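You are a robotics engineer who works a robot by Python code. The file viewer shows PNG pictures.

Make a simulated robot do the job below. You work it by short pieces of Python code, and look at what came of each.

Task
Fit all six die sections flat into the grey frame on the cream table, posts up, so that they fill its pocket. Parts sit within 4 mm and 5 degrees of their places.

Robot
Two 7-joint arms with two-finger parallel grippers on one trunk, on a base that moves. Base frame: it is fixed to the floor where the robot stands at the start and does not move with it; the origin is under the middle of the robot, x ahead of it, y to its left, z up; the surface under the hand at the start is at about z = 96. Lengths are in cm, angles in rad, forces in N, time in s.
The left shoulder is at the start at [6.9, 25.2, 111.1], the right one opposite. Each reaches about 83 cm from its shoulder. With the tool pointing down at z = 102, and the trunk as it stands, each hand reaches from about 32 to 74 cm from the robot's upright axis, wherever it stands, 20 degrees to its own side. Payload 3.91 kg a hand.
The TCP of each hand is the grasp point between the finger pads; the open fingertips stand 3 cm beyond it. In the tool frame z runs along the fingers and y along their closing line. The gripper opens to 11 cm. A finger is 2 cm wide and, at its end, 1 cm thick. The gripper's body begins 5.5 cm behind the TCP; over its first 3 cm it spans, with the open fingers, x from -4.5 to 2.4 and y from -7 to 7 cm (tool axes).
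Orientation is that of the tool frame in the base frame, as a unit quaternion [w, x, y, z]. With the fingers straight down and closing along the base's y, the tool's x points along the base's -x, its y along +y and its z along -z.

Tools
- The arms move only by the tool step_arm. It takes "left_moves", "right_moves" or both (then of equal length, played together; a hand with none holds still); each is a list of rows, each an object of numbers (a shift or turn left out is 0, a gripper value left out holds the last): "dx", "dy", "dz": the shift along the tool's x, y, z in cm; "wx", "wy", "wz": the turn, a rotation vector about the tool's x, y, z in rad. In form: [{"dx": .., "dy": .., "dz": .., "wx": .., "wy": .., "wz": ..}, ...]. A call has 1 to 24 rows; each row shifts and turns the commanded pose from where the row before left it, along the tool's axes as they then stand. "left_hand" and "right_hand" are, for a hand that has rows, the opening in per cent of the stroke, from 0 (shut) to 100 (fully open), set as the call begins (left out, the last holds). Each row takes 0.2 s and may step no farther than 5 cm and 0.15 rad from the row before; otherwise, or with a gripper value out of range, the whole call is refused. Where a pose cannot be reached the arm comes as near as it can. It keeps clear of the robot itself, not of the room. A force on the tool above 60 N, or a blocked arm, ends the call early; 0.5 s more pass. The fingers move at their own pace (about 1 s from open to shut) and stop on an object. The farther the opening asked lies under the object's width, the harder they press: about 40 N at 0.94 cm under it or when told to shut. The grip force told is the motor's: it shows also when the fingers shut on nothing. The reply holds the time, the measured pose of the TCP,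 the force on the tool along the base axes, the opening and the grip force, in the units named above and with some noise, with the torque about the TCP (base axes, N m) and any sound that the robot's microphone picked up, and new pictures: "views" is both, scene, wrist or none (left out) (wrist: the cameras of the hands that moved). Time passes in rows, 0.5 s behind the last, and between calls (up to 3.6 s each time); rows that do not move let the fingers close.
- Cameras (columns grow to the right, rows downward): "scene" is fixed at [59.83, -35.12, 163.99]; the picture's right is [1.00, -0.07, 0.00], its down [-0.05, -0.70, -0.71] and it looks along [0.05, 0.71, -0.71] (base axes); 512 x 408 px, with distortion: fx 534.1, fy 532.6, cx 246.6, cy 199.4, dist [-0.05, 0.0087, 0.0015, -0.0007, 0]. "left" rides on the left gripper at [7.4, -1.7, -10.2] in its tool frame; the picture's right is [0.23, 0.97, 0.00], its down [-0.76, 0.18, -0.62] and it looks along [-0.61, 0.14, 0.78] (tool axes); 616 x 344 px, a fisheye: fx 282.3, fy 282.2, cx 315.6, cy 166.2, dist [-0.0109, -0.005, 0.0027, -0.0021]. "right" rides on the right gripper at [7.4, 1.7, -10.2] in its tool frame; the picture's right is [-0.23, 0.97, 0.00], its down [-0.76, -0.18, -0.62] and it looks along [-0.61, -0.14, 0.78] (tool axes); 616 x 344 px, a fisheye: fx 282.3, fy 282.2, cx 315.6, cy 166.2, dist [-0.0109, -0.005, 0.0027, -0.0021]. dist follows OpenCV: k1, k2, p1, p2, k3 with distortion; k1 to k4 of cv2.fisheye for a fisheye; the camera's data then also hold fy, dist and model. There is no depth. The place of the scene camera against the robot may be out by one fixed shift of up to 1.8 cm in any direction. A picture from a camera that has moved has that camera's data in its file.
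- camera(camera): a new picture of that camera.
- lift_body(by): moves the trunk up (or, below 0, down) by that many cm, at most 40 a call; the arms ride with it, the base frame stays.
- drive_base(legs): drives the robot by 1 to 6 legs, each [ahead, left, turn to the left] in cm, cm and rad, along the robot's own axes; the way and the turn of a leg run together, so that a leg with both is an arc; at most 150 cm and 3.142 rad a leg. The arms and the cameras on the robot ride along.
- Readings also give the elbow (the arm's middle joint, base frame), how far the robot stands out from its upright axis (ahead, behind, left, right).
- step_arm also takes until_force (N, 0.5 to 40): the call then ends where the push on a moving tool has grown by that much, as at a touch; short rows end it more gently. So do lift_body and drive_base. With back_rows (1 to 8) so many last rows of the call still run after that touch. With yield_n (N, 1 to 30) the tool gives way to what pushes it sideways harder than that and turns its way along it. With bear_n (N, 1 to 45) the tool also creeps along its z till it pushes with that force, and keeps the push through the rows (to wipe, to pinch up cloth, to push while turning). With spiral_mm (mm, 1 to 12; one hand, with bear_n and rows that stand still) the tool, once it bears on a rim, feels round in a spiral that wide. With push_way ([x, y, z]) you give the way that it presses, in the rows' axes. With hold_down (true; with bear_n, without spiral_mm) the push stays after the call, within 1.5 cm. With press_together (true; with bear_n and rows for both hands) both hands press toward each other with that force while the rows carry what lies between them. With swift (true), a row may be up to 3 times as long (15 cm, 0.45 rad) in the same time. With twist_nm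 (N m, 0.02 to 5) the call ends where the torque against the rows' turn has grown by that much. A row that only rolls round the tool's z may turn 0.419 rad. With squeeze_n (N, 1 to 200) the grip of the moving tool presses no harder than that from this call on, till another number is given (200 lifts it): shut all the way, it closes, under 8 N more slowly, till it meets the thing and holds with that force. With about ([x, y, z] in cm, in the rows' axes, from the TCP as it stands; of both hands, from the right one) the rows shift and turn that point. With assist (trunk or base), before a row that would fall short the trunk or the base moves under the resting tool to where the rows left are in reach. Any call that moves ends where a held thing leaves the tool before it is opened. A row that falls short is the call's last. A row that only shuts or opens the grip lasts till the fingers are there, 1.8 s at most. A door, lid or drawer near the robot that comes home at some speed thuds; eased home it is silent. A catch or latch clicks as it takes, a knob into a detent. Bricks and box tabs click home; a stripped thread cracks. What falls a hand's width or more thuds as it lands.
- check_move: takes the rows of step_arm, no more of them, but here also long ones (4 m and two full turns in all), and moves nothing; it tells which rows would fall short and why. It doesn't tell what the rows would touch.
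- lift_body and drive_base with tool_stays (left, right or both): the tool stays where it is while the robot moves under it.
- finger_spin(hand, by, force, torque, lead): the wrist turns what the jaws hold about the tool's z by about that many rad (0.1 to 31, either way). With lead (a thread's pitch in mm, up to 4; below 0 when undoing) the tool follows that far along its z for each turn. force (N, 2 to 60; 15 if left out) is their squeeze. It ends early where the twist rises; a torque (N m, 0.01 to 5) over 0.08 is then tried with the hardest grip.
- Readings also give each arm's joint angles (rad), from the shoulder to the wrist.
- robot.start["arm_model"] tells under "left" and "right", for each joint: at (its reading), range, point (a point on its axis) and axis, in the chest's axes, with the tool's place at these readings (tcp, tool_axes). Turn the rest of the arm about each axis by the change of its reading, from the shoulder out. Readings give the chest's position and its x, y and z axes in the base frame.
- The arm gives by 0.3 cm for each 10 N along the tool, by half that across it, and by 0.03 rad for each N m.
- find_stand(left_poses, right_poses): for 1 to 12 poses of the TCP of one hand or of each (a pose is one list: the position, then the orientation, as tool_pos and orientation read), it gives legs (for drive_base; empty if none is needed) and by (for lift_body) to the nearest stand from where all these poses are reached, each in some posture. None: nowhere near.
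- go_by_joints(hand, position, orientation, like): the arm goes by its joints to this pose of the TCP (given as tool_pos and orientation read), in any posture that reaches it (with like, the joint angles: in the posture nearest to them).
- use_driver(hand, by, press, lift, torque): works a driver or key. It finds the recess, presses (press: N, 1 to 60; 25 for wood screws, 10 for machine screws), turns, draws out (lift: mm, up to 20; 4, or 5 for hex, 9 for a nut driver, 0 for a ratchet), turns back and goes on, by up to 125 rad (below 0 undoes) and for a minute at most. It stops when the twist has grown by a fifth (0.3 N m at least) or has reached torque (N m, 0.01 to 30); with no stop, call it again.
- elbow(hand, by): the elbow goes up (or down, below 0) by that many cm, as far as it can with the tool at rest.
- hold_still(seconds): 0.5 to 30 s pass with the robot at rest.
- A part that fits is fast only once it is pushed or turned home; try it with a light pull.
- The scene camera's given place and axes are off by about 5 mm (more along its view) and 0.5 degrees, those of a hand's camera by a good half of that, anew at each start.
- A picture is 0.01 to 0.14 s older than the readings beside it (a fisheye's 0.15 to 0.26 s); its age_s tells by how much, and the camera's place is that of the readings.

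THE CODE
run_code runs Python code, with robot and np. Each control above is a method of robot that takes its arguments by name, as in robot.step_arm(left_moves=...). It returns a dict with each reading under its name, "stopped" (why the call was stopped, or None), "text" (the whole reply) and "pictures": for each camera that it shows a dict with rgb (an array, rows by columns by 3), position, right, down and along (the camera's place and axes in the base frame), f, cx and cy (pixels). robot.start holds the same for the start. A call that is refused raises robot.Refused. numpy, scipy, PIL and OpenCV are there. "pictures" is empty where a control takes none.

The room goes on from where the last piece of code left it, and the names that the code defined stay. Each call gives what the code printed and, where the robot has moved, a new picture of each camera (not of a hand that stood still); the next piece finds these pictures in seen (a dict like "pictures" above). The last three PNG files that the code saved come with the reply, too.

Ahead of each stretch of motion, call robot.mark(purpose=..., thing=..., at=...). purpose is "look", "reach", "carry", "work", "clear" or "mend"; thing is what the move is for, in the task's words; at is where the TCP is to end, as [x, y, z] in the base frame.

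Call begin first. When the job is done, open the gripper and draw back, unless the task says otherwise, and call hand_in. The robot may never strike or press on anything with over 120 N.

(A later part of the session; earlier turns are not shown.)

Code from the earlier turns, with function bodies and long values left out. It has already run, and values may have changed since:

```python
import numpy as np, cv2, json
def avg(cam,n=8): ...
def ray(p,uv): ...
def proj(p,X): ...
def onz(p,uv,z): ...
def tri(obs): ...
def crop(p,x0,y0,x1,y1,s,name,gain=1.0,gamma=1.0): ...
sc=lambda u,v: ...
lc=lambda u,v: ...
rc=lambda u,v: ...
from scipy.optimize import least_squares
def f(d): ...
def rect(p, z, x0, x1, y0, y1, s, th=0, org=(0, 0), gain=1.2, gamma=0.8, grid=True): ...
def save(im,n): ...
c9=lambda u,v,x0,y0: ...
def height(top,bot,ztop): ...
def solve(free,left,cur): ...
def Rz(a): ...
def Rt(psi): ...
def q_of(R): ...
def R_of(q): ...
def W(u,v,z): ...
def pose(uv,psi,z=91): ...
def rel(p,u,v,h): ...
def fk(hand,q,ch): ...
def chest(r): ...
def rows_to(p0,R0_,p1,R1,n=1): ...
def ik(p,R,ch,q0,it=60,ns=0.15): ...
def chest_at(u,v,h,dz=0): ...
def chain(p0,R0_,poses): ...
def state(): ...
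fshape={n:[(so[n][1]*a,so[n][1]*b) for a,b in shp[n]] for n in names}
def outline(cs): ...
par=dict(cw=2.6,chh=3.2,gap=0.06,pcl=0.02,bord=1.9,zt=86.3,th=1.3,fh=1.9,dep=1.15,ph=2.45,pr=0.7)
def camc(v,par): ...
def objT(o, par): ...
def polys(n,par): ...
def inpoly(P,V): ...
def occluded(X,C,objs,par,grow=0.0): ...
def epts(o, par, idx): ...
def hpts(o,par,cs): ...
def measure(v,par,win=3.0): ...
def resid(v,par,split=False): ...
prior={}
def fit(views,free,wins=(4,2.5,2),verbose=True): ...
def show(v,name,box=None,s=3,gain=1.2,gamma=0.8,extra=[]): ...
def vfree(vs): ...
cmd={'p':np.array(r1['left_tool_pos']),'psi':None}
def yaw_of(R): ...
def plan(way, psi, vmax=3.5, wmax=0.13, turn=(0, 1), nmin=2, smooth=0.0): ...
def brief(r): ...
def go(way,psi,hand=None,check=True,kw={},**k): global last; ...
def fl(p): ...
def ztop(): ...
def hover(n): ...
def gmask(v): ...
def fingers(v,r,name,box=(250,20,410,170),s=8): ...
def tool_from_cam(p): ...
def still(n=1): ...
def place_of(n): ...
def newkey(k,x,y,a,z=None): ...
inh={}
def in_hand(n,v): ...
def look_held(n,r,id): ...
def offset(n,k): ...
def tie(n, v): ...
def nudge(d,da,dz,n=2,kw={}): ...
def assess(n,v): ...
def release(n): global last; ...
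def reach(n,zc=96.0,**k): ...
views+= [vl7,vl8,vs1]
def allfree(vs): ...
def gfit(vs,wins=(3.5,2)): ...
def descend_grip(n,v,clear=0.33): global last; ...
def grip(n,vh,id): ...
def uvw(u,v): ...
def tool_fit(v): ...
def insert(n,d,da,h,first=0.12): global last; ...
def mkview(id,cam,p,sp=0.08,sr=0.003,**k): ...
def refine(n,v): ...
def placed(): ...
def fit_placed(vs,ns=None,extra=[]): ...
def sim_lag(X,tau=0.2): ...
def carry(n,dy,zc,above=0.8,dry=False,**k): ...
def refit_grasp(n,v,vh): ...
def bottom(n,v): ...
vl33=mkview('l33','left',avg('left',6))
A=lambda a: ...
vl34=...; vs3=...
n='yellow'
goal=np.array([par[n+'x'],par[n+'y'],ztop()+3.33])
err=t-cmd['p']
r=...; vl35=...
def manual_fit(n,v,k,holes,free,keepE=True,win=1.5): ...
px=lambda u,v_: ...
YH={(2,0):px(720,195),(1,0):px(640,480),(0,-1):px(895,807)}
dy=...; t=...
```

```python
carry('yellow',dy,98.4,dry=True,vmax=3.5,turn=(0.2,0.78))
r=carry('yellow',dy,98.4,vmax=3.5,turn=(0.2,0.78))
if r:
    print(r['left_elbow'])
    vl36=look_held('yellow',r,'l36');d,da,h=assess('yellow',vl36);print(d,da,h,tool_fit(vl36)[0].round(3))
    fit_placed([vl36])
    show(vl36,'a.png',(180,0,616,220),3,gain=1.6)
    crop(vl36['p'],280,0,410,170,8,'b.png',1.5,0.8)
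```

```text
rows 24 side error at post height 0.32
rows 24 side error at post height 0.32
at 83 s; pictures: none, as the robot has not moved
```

```python
r=carry('yellow',dy,98.8,vmax=3.5,turn=(0.2,0.78))
if r:
    print(r['left_elbow'])
    vl36=look_held('yellow',r,'l36');d,da,h=assess('yellow',vl36);print(d,da,h,tool_fit(vl36)[0].round(3))
    fit_placed([vl36])
    show(vl36,'a.png',(180,0,616,220),3,gain=1.6)
    crop(vl36['p'],280,0,410,170,8,'b.png',1.5,0.8)
```

```text
rows 24 side error at post height 0.27
stop None pos [61.93, 49.12, 93.59] cmd [61.91 48.98 93.58] yaw 179.56 tilt [-0.0059  0.001 ] F [-0.7, 0.1, -3.6] T [0.04, 0.03, 0.02] open 1.32 39.9 q [-0.78, 0.963, 1.466, 2.321, 1.546, -1.785, -2.494] chest [12.34, 25.05, 112.24]
  | left joints allow a turn about the tool's z of: [0.524, -5.411]
[42.22, 72.06, 106.45]
yellow offset (u,v) mm [-3.42  1.42] deg 0.22 top over rim 2.296 tilt deg [0.14 0.07]
yellow offset (u,v) mm [-2.93  1.66] deg -0.12 top over rim 2.323 tilt deg [0.   0.99]
tied residual px [('f', 0.27, 212), ('purple_in', 0.23, 71), ('silver_in', 0.16, 114), ('blue_in', 0.36, 50), ('brown_in', 0.59, 58), ('black_in', 0.63, 58), ('yellow_l36h', 0.13, 52), ('purple_in', 0.45, 6), ('silver_in', 0.13, 4), ('blue_in', 0.95, 6), ('brown_in', 0.39, 4), ('black_in', 0.52, 6), ('yellow_l36h', 5.62, 4)]
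[-0.22470002  0.25104001] -0.002107441609005445 0.7656500187337554 [61.728 49.234 93.55 ]
purple offset (u,v) mm [-0.14 -0.41] deg -0.31 top over rim 0.385 tilt deg [0. 0.]
silver offset (u,v) mm [-0.38 -0.46] deg 0.17 top over rim 0.385 tilt deg [0. 0.]
blue offset (u,v) mm [-0.04  0.15] deg -0.01 top over rim 0.385 tilt deg [0. 0.]
brown offset (u,v) mm [-0.31 -0.44] deg 0.01 top over rim 0.385 tilt deg [0. 0.]
black offset (u,v) mm [-0.22 -1.43] deg 0.12 top over rim 0.385 tilt deg [0. 0.]
at 89 s; pictures: scene, left, a.png, b.png
```

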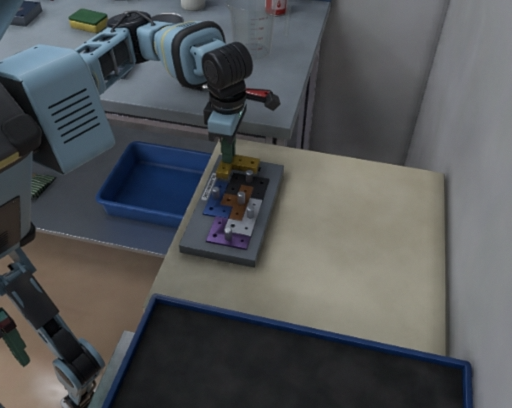

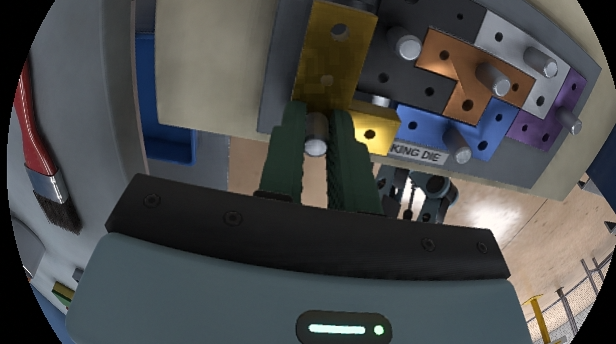

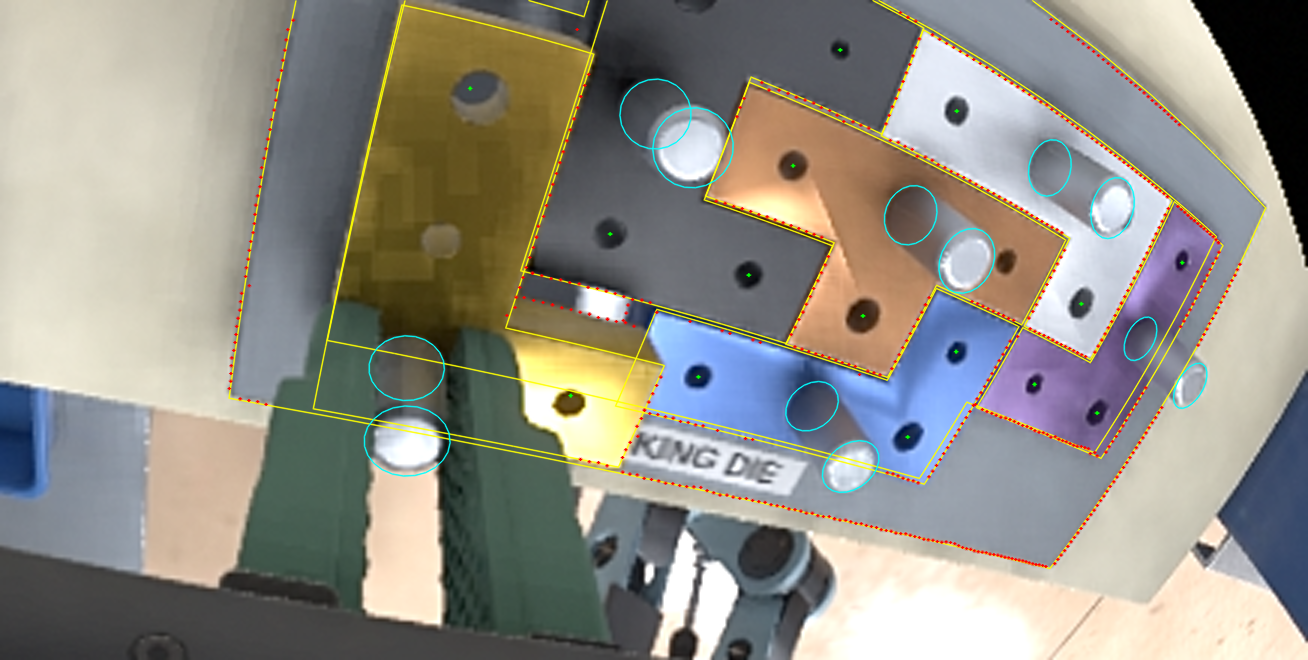

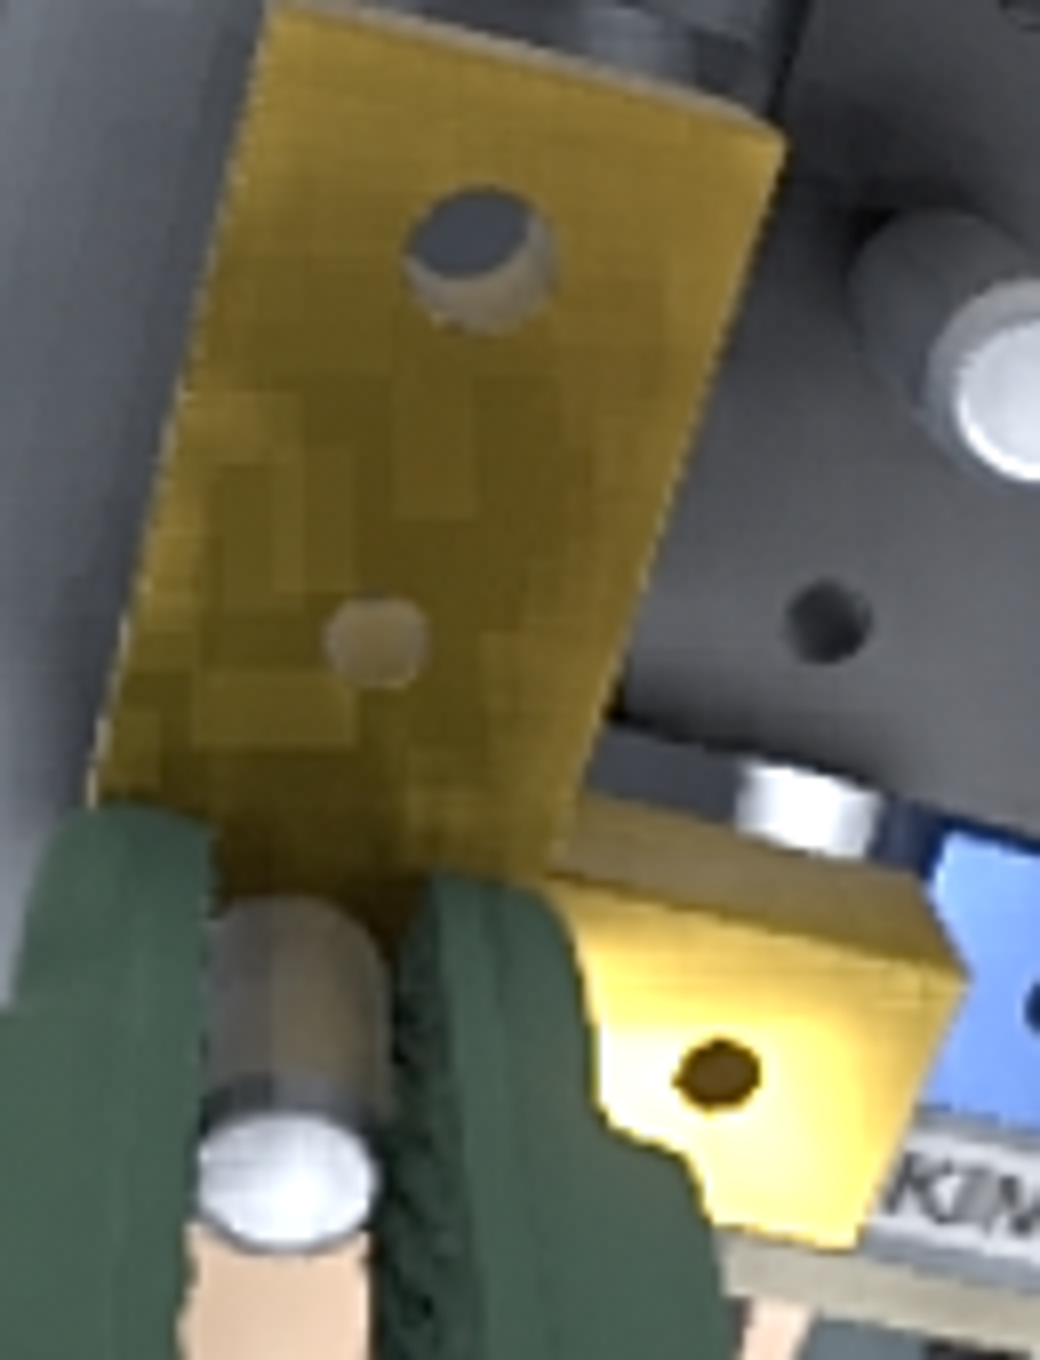

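```python
def loosen(v,sp=0.25,sr=0.008):
    for i in range(6): prior[v['id']+'_%d'%i]=(0,sp if i<3 else sr)
def assess2(n,v,other=[]):
    loosen(v);v['skip']=[v['k']]
    for _ in range(2):
        kt=tie(n,v);par.update({v['k']+a:par[kt+a] for a in 'xyazrp'})
        fit_placed([v]+other) if _ else fit([v],vfree([v]),wins=(3,2),verbose=0)
    kt=tie(n,v);par.update({v['k']+a:par[kt+a] for a in 'xyazrp'})
    d,da=offset(n,kt);d=bottom(n,v)
    rs=resid(v,par,True);ob=[e[0] for e in v['E']]+[h_[0] for h_ in v['H']]
    print([(o[1],round(float(np.median(np.abs(x)))*0.6,2),len(x)) for o,x in zip(ob,rs)])
    print(np.round([par[v['id']+'_%d'%i] for i in range(6)],4),tool_fit(v)[0].round(3))
    return d,da,par[kt+'z']-par['th']-par['zt']-par['fh']
d,da,h=assess2('yellow',vl36);print(d,da,h)
show(vl36,'a.png',(240,0,600,210),4,gain=1.6)
```

```text
purple offset (u,v) mm [ 0.22 -0.88] deg -0.22 top over rim 0.385 tilt deg [0. 0.]
silver offset (u,v) mm [ 0.15 -1.3 ] deg -0.05 top over rim 0.385 tilt deg [0. 0.]
blue offset (u,v) mm [ 0.   -0.83] deg 0.11 top over rim 0.385 tilt deg [0. 0.]
brown offset (u,v) mm [ 0.06 -1.56] deg -0.1 top over rim 0.385 tilt deg [0. 0.]
black offset (u,v) mm [ 0.16 -2.58] deg 0.28 top over rim 0.385 tilt deg [0. 0.]
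yellow offset (u,v) mm [-2.1   1.08] deg -0.28 top over rim 2.515 tilt deg [0.47 0.82]
bottom offset (u,v) mm [-2.35  1.12]
[('f', 0.27, 214), ('purple_in', 0.2, 71), ('silver_in', 0.06, 114), ('blue_in', 0.1, 56), ('brown_in', 0.24, 58), ('black_in', 0.13, 57), ('purple_in', 0.41, 6), ('silver_in', 0.37, 4), ('blue_in', 0.37, 6), ('brown_in', 0.24, 4), ('black_in', 1.42, 6)]
[ 0.1011 -0.1627  0.1653  0.0052  0.0037 -0.0012] [61.778 49.124 93.741]
[-0.18719179  0.18167388] -0.004844530069593844 0.9573806833302752
at 89 s; pictures: a.png
```

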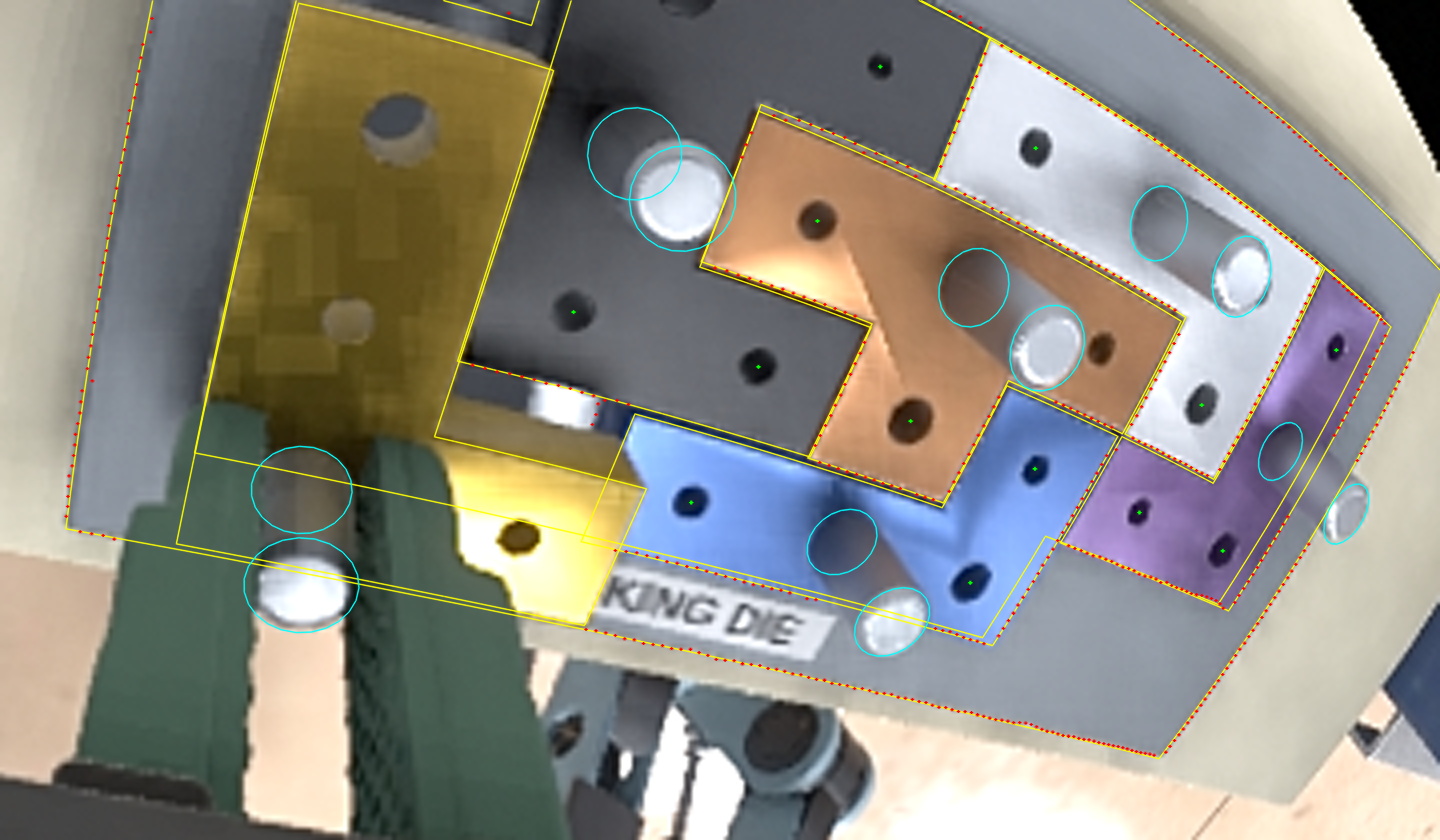

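```python
for k_,(u,v_,a) in dict(purple=(0.3,0.1,-0.3),silver=(-0.2,0.1,-0.2),blue=(0.1,0.1,0.2),brown=(0,-0.1,0.3),black=(0.1,-0.5,0.2)).items():
    newkey(k_+'_in',*(place_of(k_)+uvw(u,v_)),par['fa']+np.radians(a))
loosen(vl36,0.15,0.005);vl36['skip']=[vl36['k']]
for i in range(6):par['l36_%d'%i]=0.
fit([vl36],vfree([vl36]),wins=(4,2.5,1.5),verbose=2)
def rep(v):
    for (o,idx,m,nn,wt),x in zip(v['E'],resid(v,par,True)):
        out=[]
        for key in sorted({tuple(a[:3].astype(int)) for a in idx}):
            kk=(idx[:,:3].astype(int)==key).all(1);out.append((tuple(int(a) for a in key),int(kk.sum()),round(float(np.median(x[kk]/wt[kk]*0.6)),2)))
        print(o[1],out)
rep(vl36)
kt=tie('yellow',vl36);offset('yellow',kt);bottom('yellow',vl36)
vs3['skip']=['yellow'];vs3['mask']=[[(150,290),(475,358),(475,408),(100,408)]]
fit_placed([vl33,vl36,vs3])
kt=tie('yellow',vl36);offset('yellow',kt);bottom('yellow',vl36);rep(vl36);rep(vl33)
crop(vl36['p'],240,0,440,150,7,'a.png',2.0,0.7)
```

```text
l36_0=0.155(0.021) l36_1=0.053(0.018) l36_2=-0.087(0.018) l36_3=-0.003(0.001) l36_4=0.011(0.001) l36_5=0.003(0.001)
med res px [('l36', 0.27, 596)]
f [((0, 0, 0), 50, 0.21), ((0, 1, 0), 31, -1.07), ((0, 2, 0), 42, 0.37), ((0, 3, 0), 86, -0.27), ((1, 1, 0), 1, -0.17), ((1, 5, 0), 1, 0.58)]
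purple_in [((0, 0, 0), 27, -0.08), ((0, 1, 0), 14, -0.47), ((0, 5, 0), 30, -0.15)]
silver_in [((0, 0, 0), 24, 0.01), ((0, 1, 0), 46, -0.05), ((0, 3, 0), 30, -0.05), ((0, 5, 0), 14, -0.48)]
blue_in [((0, 0, 0), 24, -0.13), ((0, 4, 1), 3, -0.07), ((0, 5, 0), 27, 0.04)]
brown_in [((0, 0, 0), 11, -0.28), ((0, 1, 0), 9, 0.22), ((0, 2, 0), 11, 1.03), ((0, 5, 0), 14, -0.31), ((0, 7, 0), 14, 0.04)]
black_in [((0, 0, 0), 11, 1.13), ((0, 2, 0), 3, 1.2), ((0, 3, 0), 14, 0.52), ((0, 4, 0), 11, 0.59), ((0, 5, 0), 3, 0.27), ((0, 6, 1), 1, -0.95), ((0, 7, 0), 18, -0.1)]
yellow offset (u,v) mm [-2.81  1.64] deg -0.07 top over rim 2.315 tilt deg [-0.    1.25]
bottom offset (u,v) mm [-3.13  1.53]
purple offset (u,v) mm [ 0.08 -0.15] deg -0.14 top over rim 0.385 tilt deg [0. 0.]
silver offset (u,v) mm [-0.28 -0.29] deg 0.08 top over rim 0.385 tilt deg [0. 0.]
blue offset (u,v) mm [-0.19  0.1 ] deg 0.37 top over rim 0.385 tilt deg [0. 0.]
brown offset (u,v) mm [-0.12 -0.38] deg 0.42 top over rim 0.385 tilt deg [0. 0.]
black offset (u,v) mm [-0.16 -0.98] deg 0.22 top over rim 0.385 tilt deg [0. 0.]
yellow offset (u,v) mm [-3.04  1.53] deg -0.05 top over rim 2.342 tilt deg [0.03 1.02]
bottom offset (u,v) mm [-3.3   1.45]
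f [((0, 0, 0), 50, 0.19), ((0, 1, 0), 31, -1.21), ((0, 2, 0), 42, 0.34), ((0, 3, 0), 88, -0.23), ((1, 5, 0), 1, 0.42)]
purple_in [((0, 0, 0), 27, -0.04), ((0, 1, 0), 14, -0.38), ((0, 5, 0), 30, -0.38)]
silver_in [((0, 0, 0), 24, -0.07), ((0, 1, 0), 46, -0.07), ((0, 3, 0), 30, -0.04), ((0, 5, 0), 14, -0.2)]
blue_in [((0, 0, 0), 24, 0.01), ((0, 4, 1), 3, -0.28), ((0, 5, 0), 19, -0.38)]
brown_in [((0, 0, 0), 11, -0.42), ((0, 1, 0), 9, 0.39), ((0, 2, 0), 11, 1.04), ((0, 5, 0), 14, -0.26), ((0, 7, 0), 13, 0.18)]
black_in [((0, 0, 0), 11, 0.77), ((0, 2, 0), 3, 0.8), ((0, 3, 0), 14, 0.42), ((0, 4, 0), 11, 0.39), ((0, 5, 0), 3, 0.51), ((0, 6, 1), 1, -0.34), ((0, 7, 0), 15, -0.06)]
f [((0, 1, 0), 79, 0.0), ((0, 2, 0), 38, -0.23), ((0, 3, 0), 39, 0.09), ((1, 0, 0), 24, -0.13), ((1, 0, 1), 25, 0.11), ((1, 1, 0), 5, -0.24), ((1, 1, 1), 2, -0.37)]
purple_in [((0, 1, 0), 10, -0.33)]
silver_in [((0, 0, 0), 8, 0.02), ((0, 1, 0), 35, -0.0), ((0, 2, 0), 11, 0.04)]
blue_in [((0, 1, 0), 2, 1.27), ((0, 3, 0), 17, 0.03), ((0, 4, 0), 11, 0.3), ((0, 5, 0), 5, -0.06)]
brown_in [((0, 0, 0), 2, -0.37), ((0, 2, 0), 4, 1.61), ((0, 3, 0), 31, 0.32), ((0, 4, 0), 6, 0.5), ((0, 6, 0), 11, -0.27)]
black_in [((0, 1, 0), 14, 0.78), ((0, 5, 0), 14, -0.05), ((0, 6, 0), 17, 0.22), ((0, 7, 1), 4, 0.4)]
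yellow [((0, 3, 1), 8, 0.63)]
at 89 s; pictures: a.png
```

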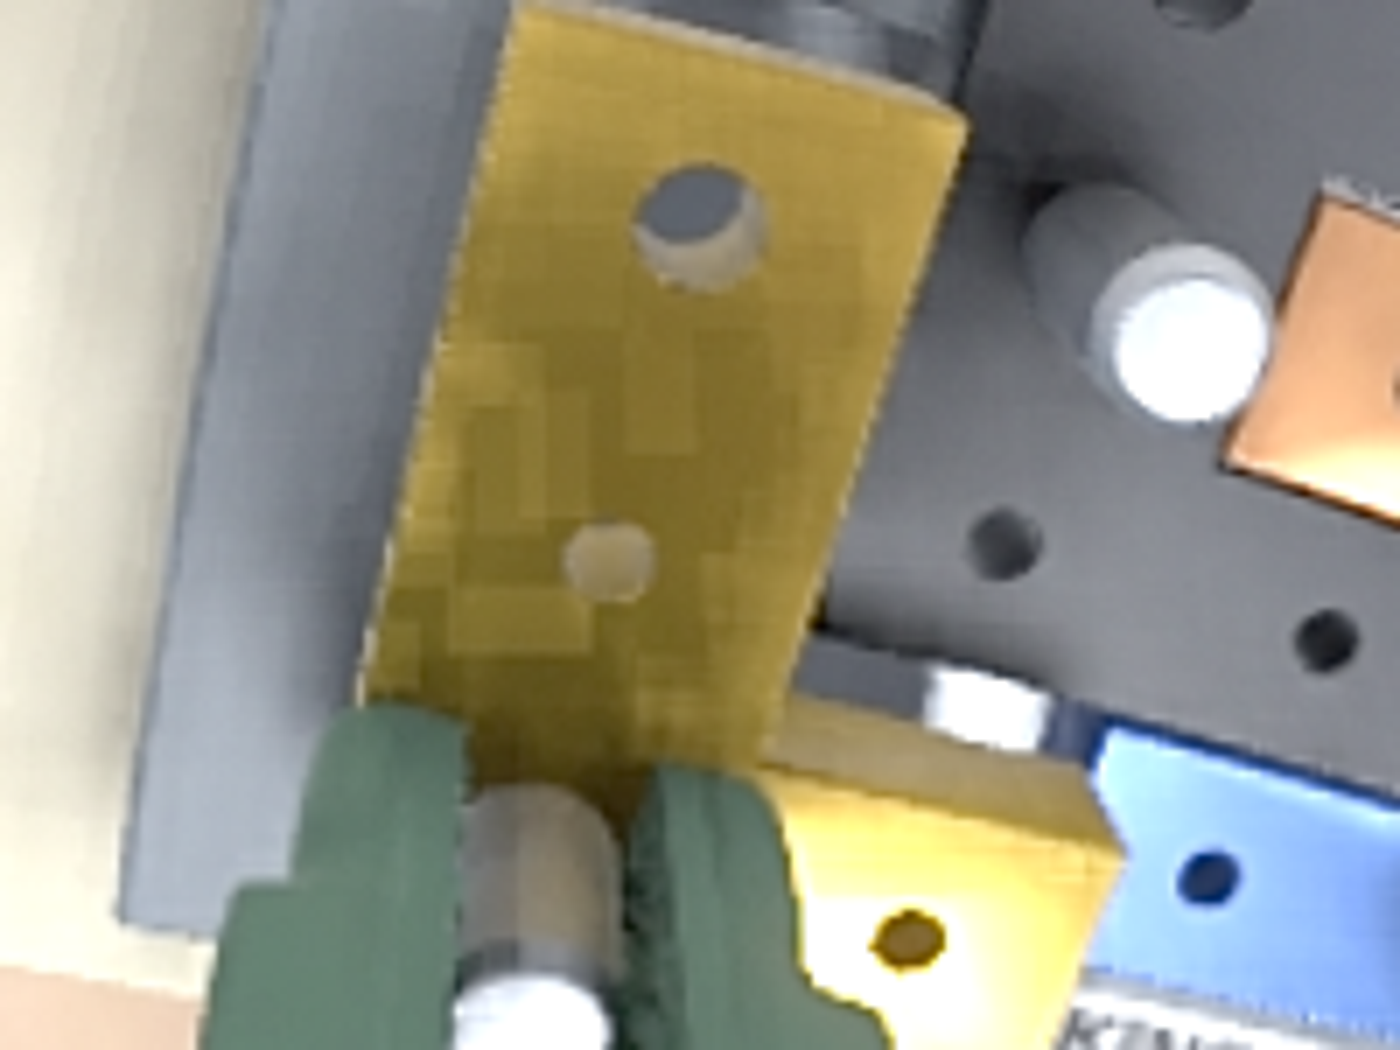

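```python
show(vl36,'a.png',(470,0,616,120),9,gain=1.4)
def solve_view(v,selE,selH,sp=0.3,sr=0.02):
    w=dict(v);w['E']=[];w['H']=[h_ for h_ in v['H'] if selH(h_[0])]
    for o,idx,m,nn,wt in v['E']:
        kk=np.array([selE(o,tuple(int(b) for b in a[:3])) for a in idx])
        if kk.any():w['E'].append((o,idx[kk],m[kk],nn[kk],wt[kk]))
    free=vfree([v]);keep={k:par[k] for k in free}
    def f(x):
        q=dict(par);q.update(zip(free,x));rr=resid(w,q);rr=np.sign(rr)*np.sqrt(np.log1p(rr**2));return np.r_[rr,x[:3]/sp,x[3:]/sr]
    s=least_squares(f,[par[a] for a in free],x_scale='jac');par.update(zip(free,s.x))
    print(np.round(s.x,4),'med',np.median(np.abs(resid(w,par))).round(2));kt=tie('yellow',v);offset('yellow',kt);bottom('yellow',v);par.update(keep)
solve_view(vl36,lambda o,k:o[0]=='frame',lambda o:False)
solve_view(vl36,lambda o,k:False,lambda o:True)
solve_view(vl36,lambda o,k:not(o[0]=='frame' and k==(0,1,0)),lambda o:True)
solve_view(vl36,lambda o,k:(o[0]=='frame' and k!=(0,1,0)),lambda o:True)
```

```text
[ 0.1832 -0.3915  0.3146  0.0134  0.0032 -0.0072] med 0.27
yellow offset (u,v) mm [-0.97  0.7 ] deg -0.62 top over rim 2.667 tilt deg [0.94 0.78]
bottom offset (u,v) mm [-1.26  0.88]
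[ 0.0245  0.0001 -0.008  -0.001   0.0034  0.002 ] med 0.26
yellow offset (u,v) mm [-2.98  1.36] deg -0.1 top over rim 2.334 tilt deg [0.11 0.8 ]
bottom offset (u,v) mm [-3.2   1.32]
[ 0.1023  0.0373 -0.0522 -0.0023  0.009   0.0026] med 0.38
yellow offset (u,v) mm [-3.01  1.5 ] deg -0.07 top over rim 2.333 tilt deg [0.03 1.12]
bottom offset (u,v) mm [-3.3   1.41]
[ 0.0963 -0.0073 -0.0421 -0.0012  0.0081  0.0007] med 0.28
yellow offset (u,v) mm [-2.89  1.38] deg -0.17 top over rim 2.337 tilt deg [0.1  1.07]
bottom offset (u,v) mm [-3.18  1.31]
at 89 s; pictures: a.png
```

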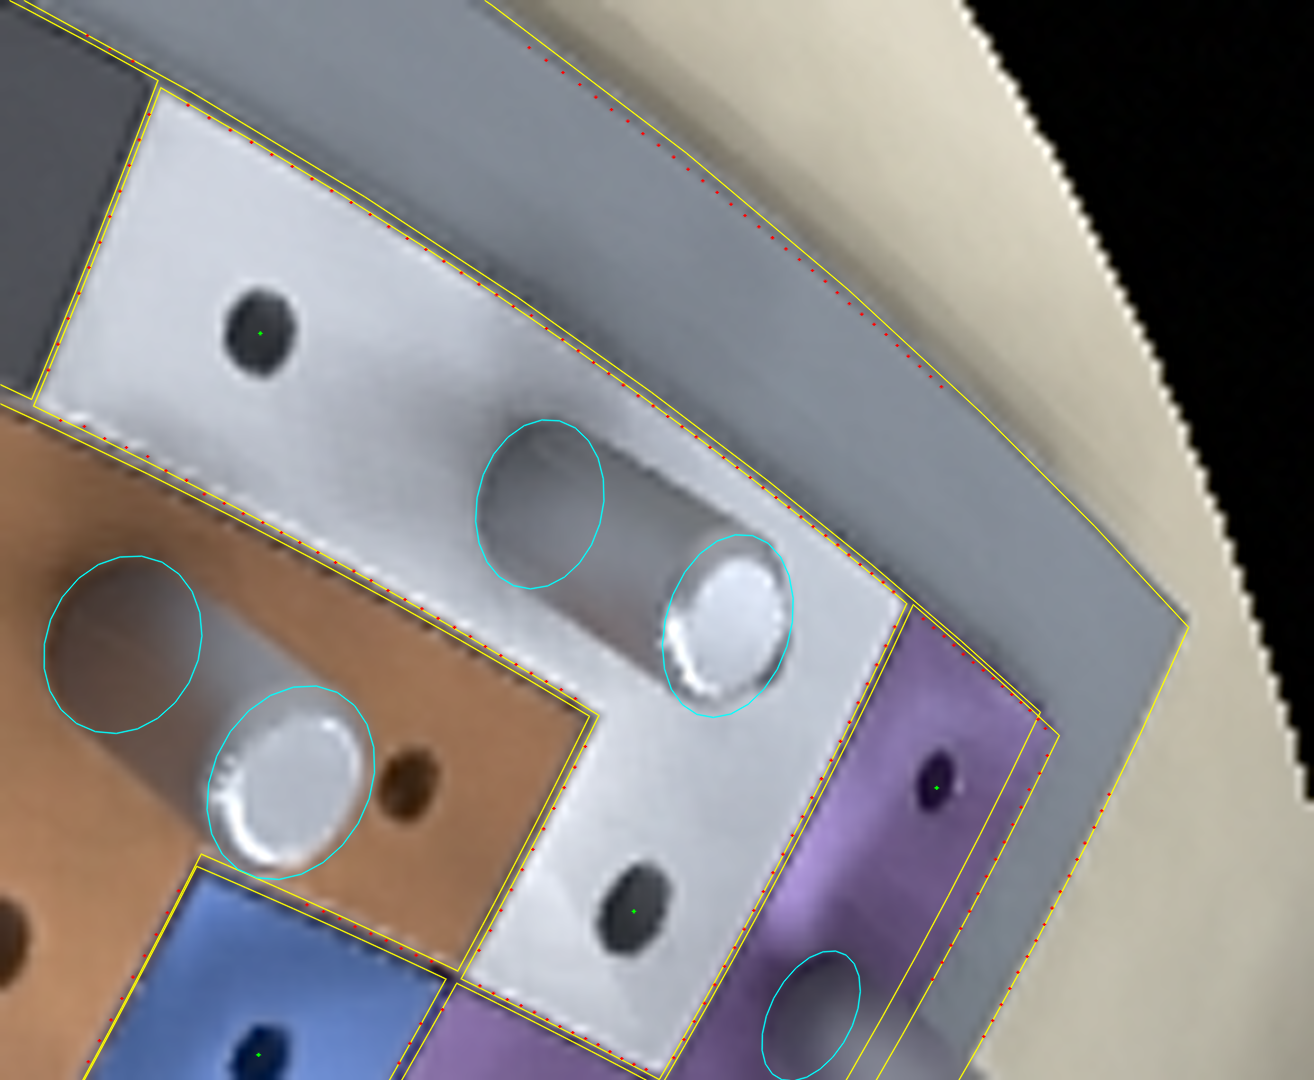

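```python
r=nudge(uvw(-3.2,1.35),np.radians(-0.1),-0.18,n=3)
vl37=look_held('yellow',r,'l37');vl37['skip']=[vl37['k']];loosen(vl37,0.12,0.004)
fit([vl37],vfree([vl37]),wins=(4,2.5,1.5),verbose=2)
kt=tie('yellow',vl37);par.update({vl37['k']+a:par[kt+a] for a in 'xyazrp'});measure(vl37,par,1.5)
solve_view(vl37,lambda o,k:False,lambda o:True)
solve_view(vl37,lambda o,k:not(o[0]=='frame' and k==(0,1,0)),lambda o:True)
solve_view(vl37,lambda o,k:(o[0]=='frame' and k!=(0,1,0)),lambda o:True)
print(tool_fit(vl37)[0].round(3))
show(vl37,'a.png',(240,0,600,210),4,gain=1.6)
crop(vl37['p'],240,0,440,170,7,'b.png',2.0,0.7)
```

```text
stop None pos [62.19, 48.88, 93.37] cmd [62.17 48.75 93.4 ] yaw 179.56 tilt [-0.0056  0.0029] F [0.1, -0.2, -4.0] T [0.0, 0.01, -0.01] open 1.32 40.0 q [-0.78, 0.977, 1.456, 2.311, 1.541, -1.777, -2.489] chest [12.34, 25.05, 112.24]
  | left joints allow a turn about the tool's z of: [0.524, -5.411]
l37_0=-0.009(0.020) l37_1=0.318(0.017) l37_2=-0.141(0.017) l37_3=-0.002(0.001) l37_4=0.007(0.001) l37_5=0.003(0.001)
med res px [('l37', 0.22, 624)]
[-0.0561  0.291  -0.0888 -0.0007  0.0021  0.0012] med 0.36
yellow offset (u,v) mm [1.27 0.99] deg -0.19 top over rim 2.071 tilt deg [0.1  0.71]
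bottom offset (u,v) mm [1.08 0.96]
[ 0.0139  0.3331 -0.1739 -0.0025  0.009   0.0034] med 0.35
yellow offset (u,v) mm [1.03 0.93] deg -0.07 top over rim 2.039 tilt deg [-0.    1.11]
bottom offset (u,v) mm [0.75 0.83]
[ 0.0052  0.278  -0.1537 -0.0009  0.0079  0.0014] med 0.29
yellow offset (u,v) mm [1.16 0.78] deg -0.18 top over rim 2.052 tilt deg [0.09 1.05]
bottom offset (u,v) mm [0.88 0.71]
[62.083 49.031 93.284]
at 90 s; pictures: scene, left, a.png, b.png
```

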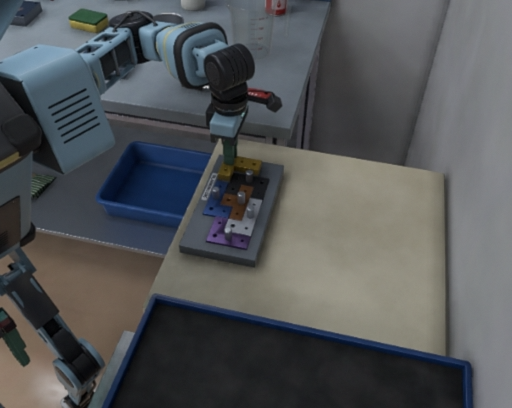

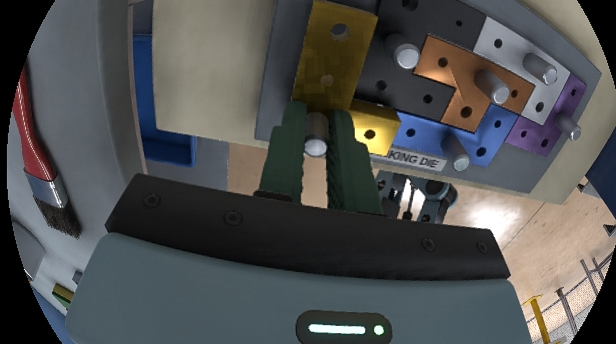

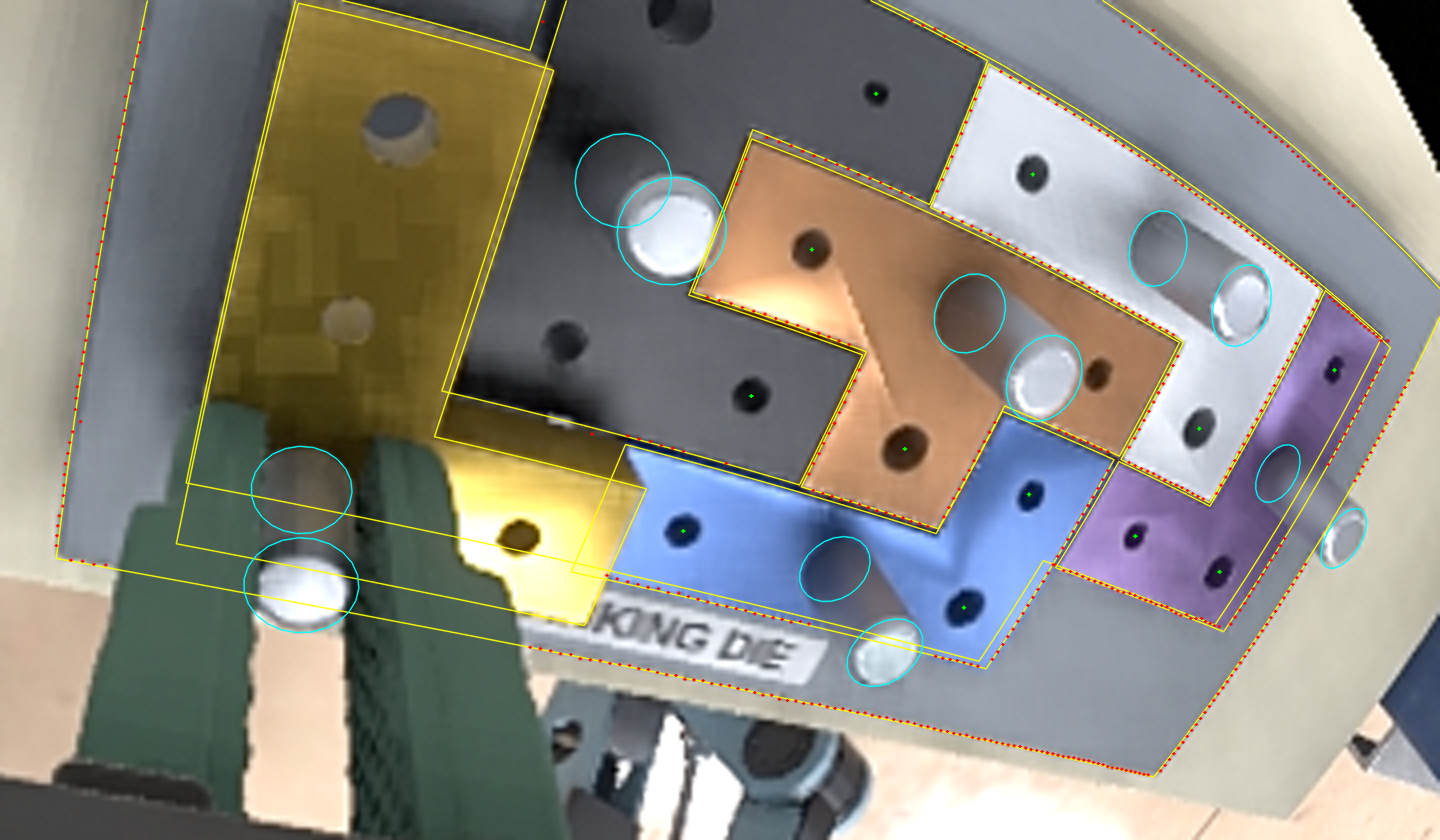

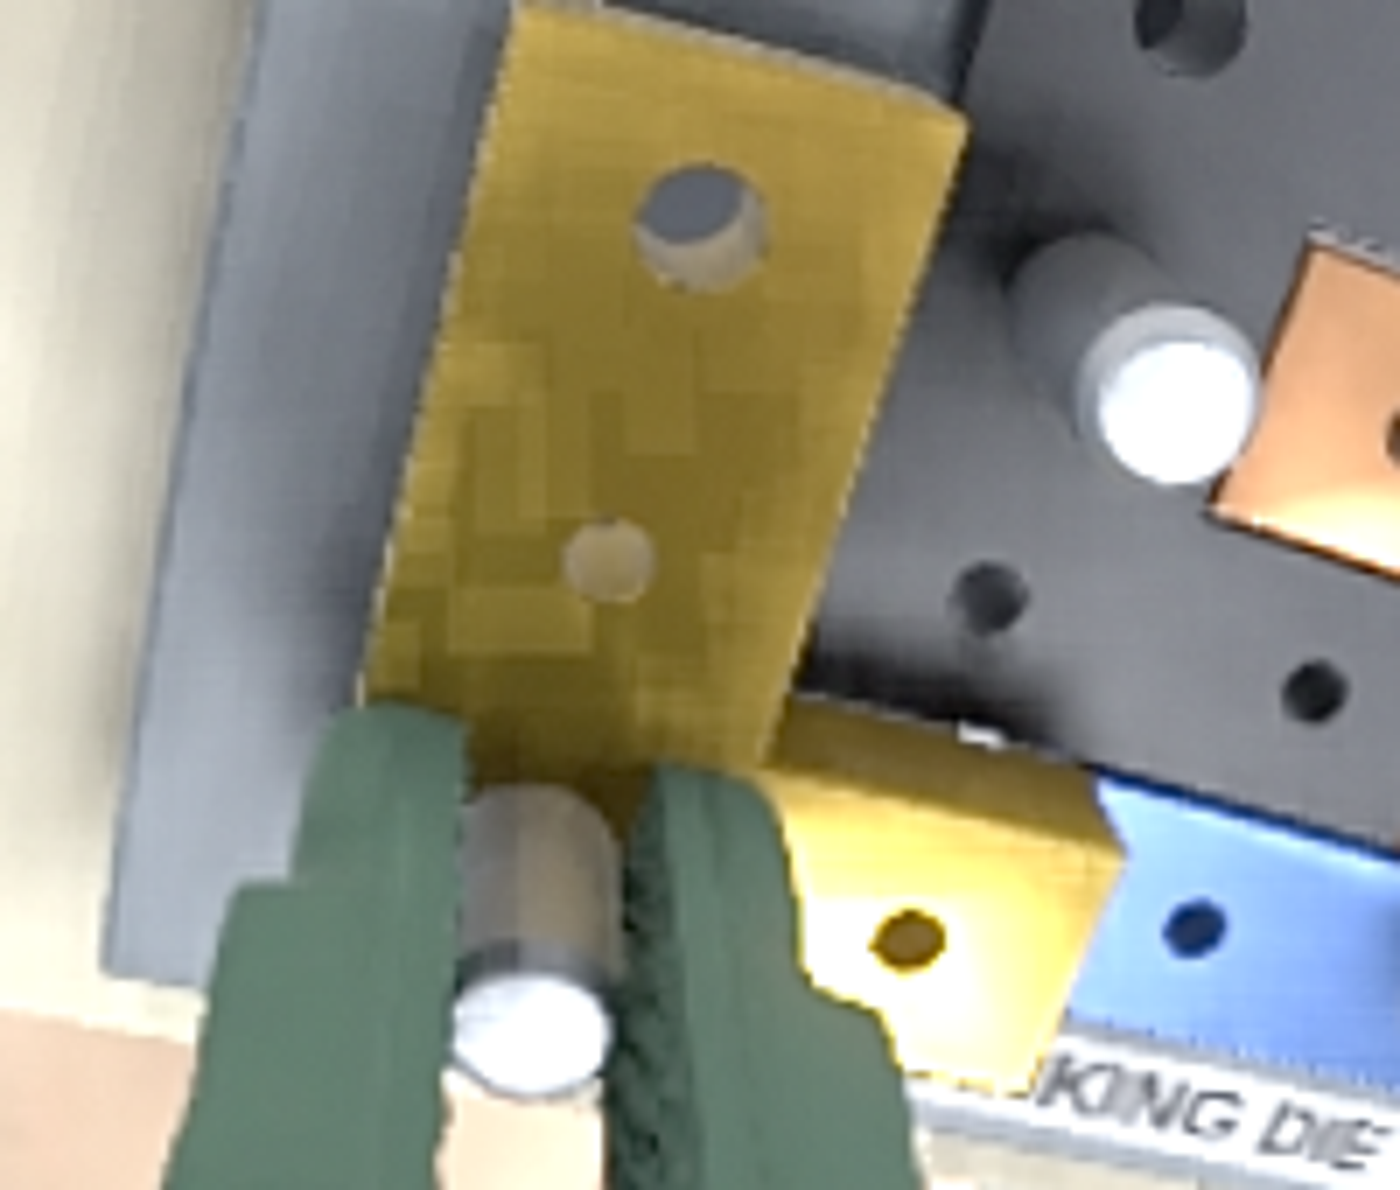

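```python
def assess3(v):
    v['skip']=[v['k']];loosen(v,0.15,0.004)
    fit([v],vfree([v]),wins=(4,2.5,1.5),verbose=0)
    kt=tie('yellow',v);par.update({v['k']+a:par[kt+a] for a in 'xyazrp'});measure(v,par,1.5)
    solve_view(v,lambda o,k:False,lambda o:True)
    solve_view(v,lambda o,k:(o[0]=='frame' and k!=(0,1,0)),lambda o:True)
    print(tool_fit(v)[0].round(3))
r=nudge(uvw(0.75,0.8),np.radians(-0.1),0.0,n=2)
vl38=look_held('yellow',r,'l38');assess3(vl38)
crop(vl38['p'],240,0,440,170,7,'b.png',2.0,0.7)
```

```text
stop None pos [62.11, 48.8, 93.43] cmd [62.07 48.7  93.4 ] yaw 179.56 tilt [-0.0056  0.0029] F [0.6, 0.4, -4.7] T [0.05, 0.01, -0.01] open 1.32 39.7 q [-0.778, 0.977, 1.454, 2.316, 1.541, -1.775, -2.485] chest [12.34, 25.04, 112.24]
  | left joints allow a turn about the tool's z of: [0.524, -5.411]
[ 0.1407  0.1707 -0.1436 -0.0019  0.0023  0.0005] med 0.46
yellow offset (u,v) mm [1.51 0.28] deg -0.14 top over rim 2.047 tilt deg [-0.02  0.66]
bottom offset (u,v) mm [1.34 0.22]
[ 2.231e-01  1.441e-01 -1.731e-01 -6.000e-04  8.400e-03  1.000e-04] med 0.33
yellow offset (u,v) mm [1.53 0.22] deg -0.16 top over rim 2.066 tilt deg [0.06 1.  ]
bottom offset (u,v) mm [1.27 0.15]
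[62.107 49.008 93.342]
at 90 s; pictures: scene, b.png
```

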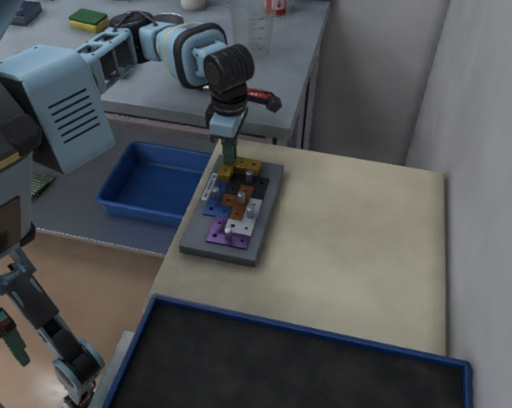

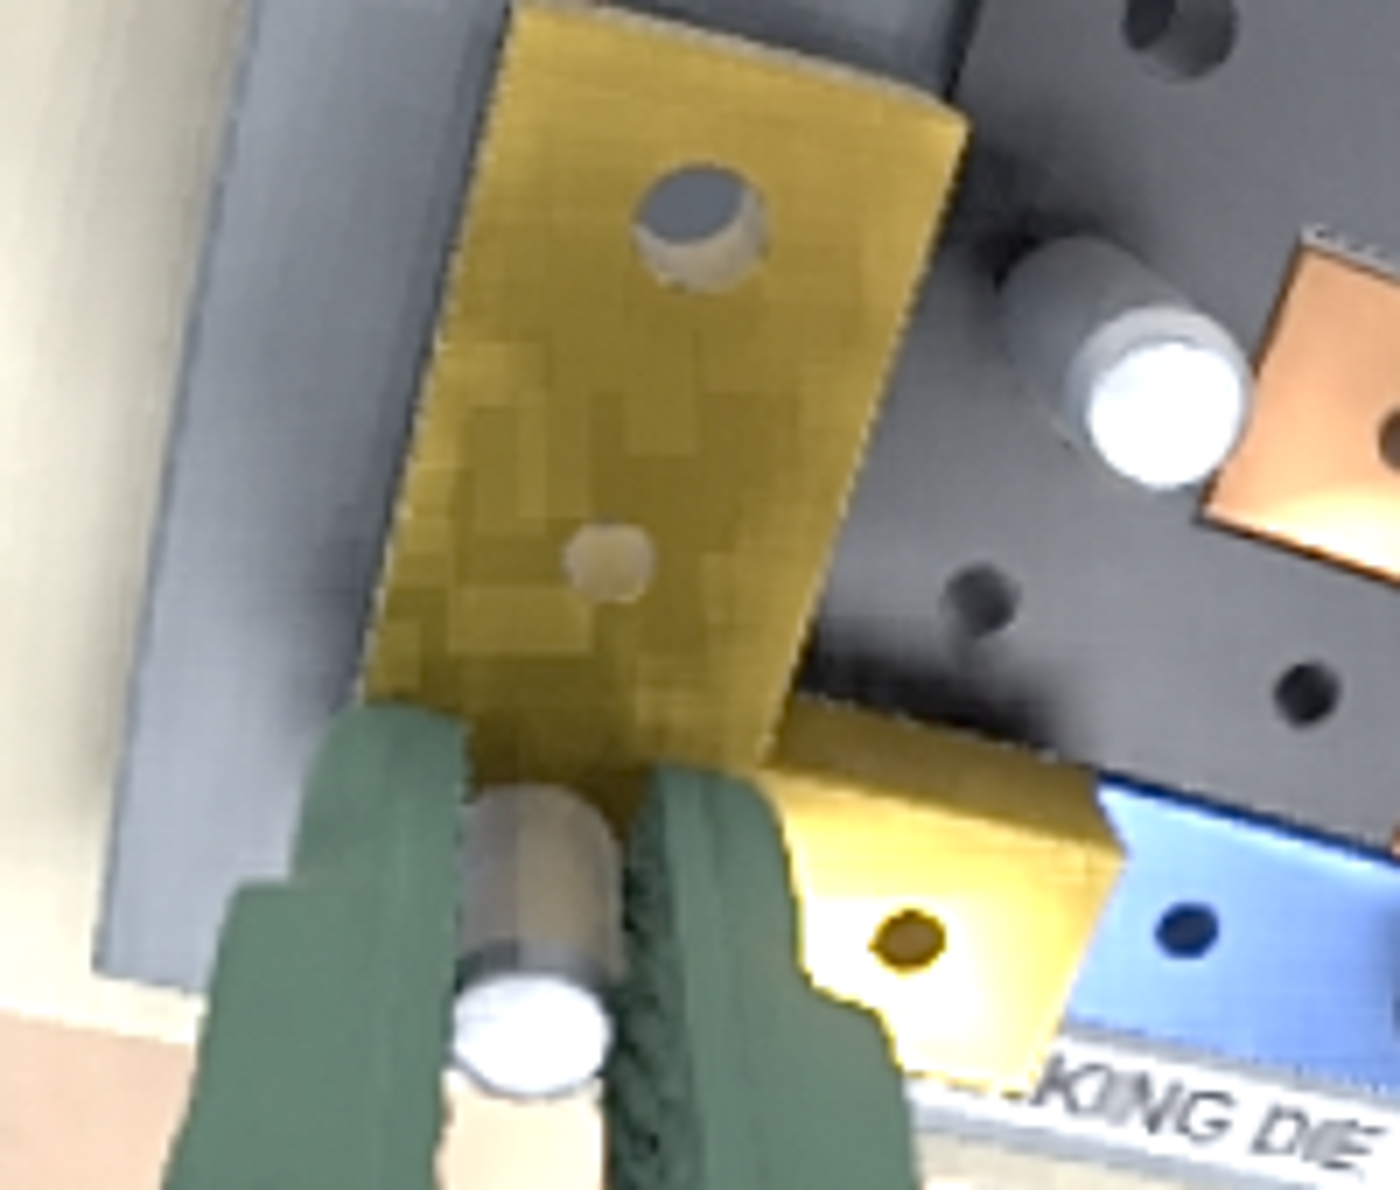

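```python
c=robot.camera(camera='left');print(c['text'],c['taken'])
vl39=look_held('yellow',r,'l39');assess3(vl39)
r=robot.hold_still(seconds=1.0);brief(r);print(r['time_s'])
vl40=look_held('yellow',r,'l40');assess3(vl40)
```

```text
taken 
[ 0.1414  0.1701 -0.1436 -0.0019  0.0024  0.0005] med 0.46
yellow offset (u,v) mm [1.51 0.28] deg -0.14 top over rim 2.047 tilt deg [-0.02  0.66]
bottom offset (u,v) mm [1.34 0.22]
[ 0.2239  0.1435 -0.1731 -0.0006  0.0084  0.    ] med 0.32
yellow offset (u,v) mm [1.53 0.22] deg -0.16 top over rim 2.066 tilt deg [0.06 1.01]
bottom offset (u,v) mm [1.27 0.15]
[62.107 49.008 93.342]
stop None pos [62.12, 48.81, 93.43] cmd [62.07 48.7  93.4 ] yaw 179.56 tilt [-0.0059  0.001 ] F [0.4, 0.1, -4.9] T [0.02, 0.04, 0.0] open 1.32 39.9 q [-0.778, 0.977, 1.454, 2.316, 1.541, -1.775, -2.485] chest [12.34, 25.05, 112.24]
91.0
[ 4.240e-02  6.190e-02 -1.485e-01 -4.000e-04  1.500e-03 -1.000e-04] med 0.3
yellow offset (u,v) mm [ 0.99 -0.72] deg -0.16 top over rim 2.039 tilt deg [0.06 0.62]
bottom offset (u,v) mm [ 0.83 -0.76]
[ 0.1307  0.0775 -0.0345  0.002   0.0029 -0.0018] med 0.16
yellow offset (u,v) mm [1.47 0.08] deg -0.25 top over rim 2.165 tilt deg [0.19 0.7 ]
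bottom offset (u,v) mm [1.27 0.07]
[62.033 48.993 93.36 ]
at 91 s; pictures: scene
```

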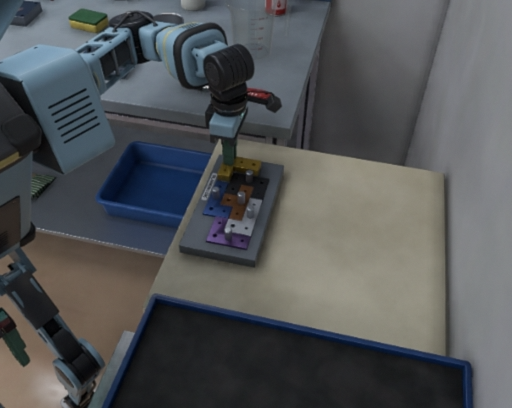

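```python
def shift(a,b,box):
    x0,y0,x1,y1=box;A_=a['rgb'].mean(2).astype(np.float32);B_=b['rgb'].mean(2).astype(np.float32)
    Wm=np.eye(2,3,dtype=np.float32);Wm[0,2]=x0;Wm[1,2]=y0
    cc,Wm=cv2.findTransformECC(A_[y0:y1,x0:x1].copy(),B_,Wm,cv2.MOTION_TRANSLATION,(3,100,1e-6),None,3)
    return np.round([Wm[0,2]-x0,Wm[1,2]-y0],2)
bx=[(405,40,490,135),(490,30,560,140),(250,60,285,150),(305,15,360,95)]
print('37',[shift(vl38['p'],vl37['p'],b) for b in bx])
print('40',[shift(vl38['p'],vl40['p'],b) for b in bx])
seq=[]
for i in range(4):
    r=robot.hold_still(seconds=0.5);p=avg('left',4);seq.append(p)
    print(r['time_s'],r['left_tool_pos'],r['robot x, y, heading'],r['chest position'],p['position'],[shift(vl38['p'],p,b) for b in bx])
```

```text
37 [array([ 1.24, -0.22], dtype=float32), array([ 0.96, -0.13], dtype=float32), array([ 0.46, -0.34], dtype=float32), array([-0.12,  0.04], dtype=float32)]
40 [array([-0.78, -1.08], dtype=float32), array([-0.21, -0.97], dtype=float32), array([-0.64, -0.52], dtype=float32), array([ 0.24, -0.11], dtype=float32)]
91.5 [62.12, 48.81, 93.43] [8.91, 28.68, -0.822] [12.34, 25.05, 112.24] [ 69.64  48.11 103.58] [array([-0.79, -1.09], dtype=float32), array([-0.22, -1.  ], dtype=float32), array([-0.62, -0.5 ], dtype=float32), array([0.08, 0.1 ], dtype=float32)]
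92.0 [62.12, 48.81, 93.43] [8.91, 28.68, -0.822] [12.34, 25.05, 112.24] [ 69.64  48.11 103.58] [array([-0.81, -1.07], dtype=float32), array([-0.21, -1.  ], dtype=float32), array([-0.63, -0.47], dtype=float32), array([0.07, 0.07], dtype=float32)]
92.5 [62.12, 48.81, 93.43] [8.91, 28.68, -0.822] [12.34, 25.05, 112.24] [ 69.64  48.11 103.58] [array([-0.79, -1.07], dtype=float32), array([-0.22, -0.99], dtype=float32), array([-0.63, -0.47], dtype=float32), array([0.08, 0.09], dtype=float32)]
93.0 [62.12, 48.81, 93.43] [8.91, 28.68, -0.822] [12.34, 25.05, 112.24] [ 69.64  48.11 103.58] [array([-0.8 , -1.06], dtype=float32), array([-0.23, -0.99], dtype=float32), array([-0.65, -0.5 ], dtype=float32), array([0.08, 0.1 ], dtype=float32)]
at 93 s; pictures: scene
```

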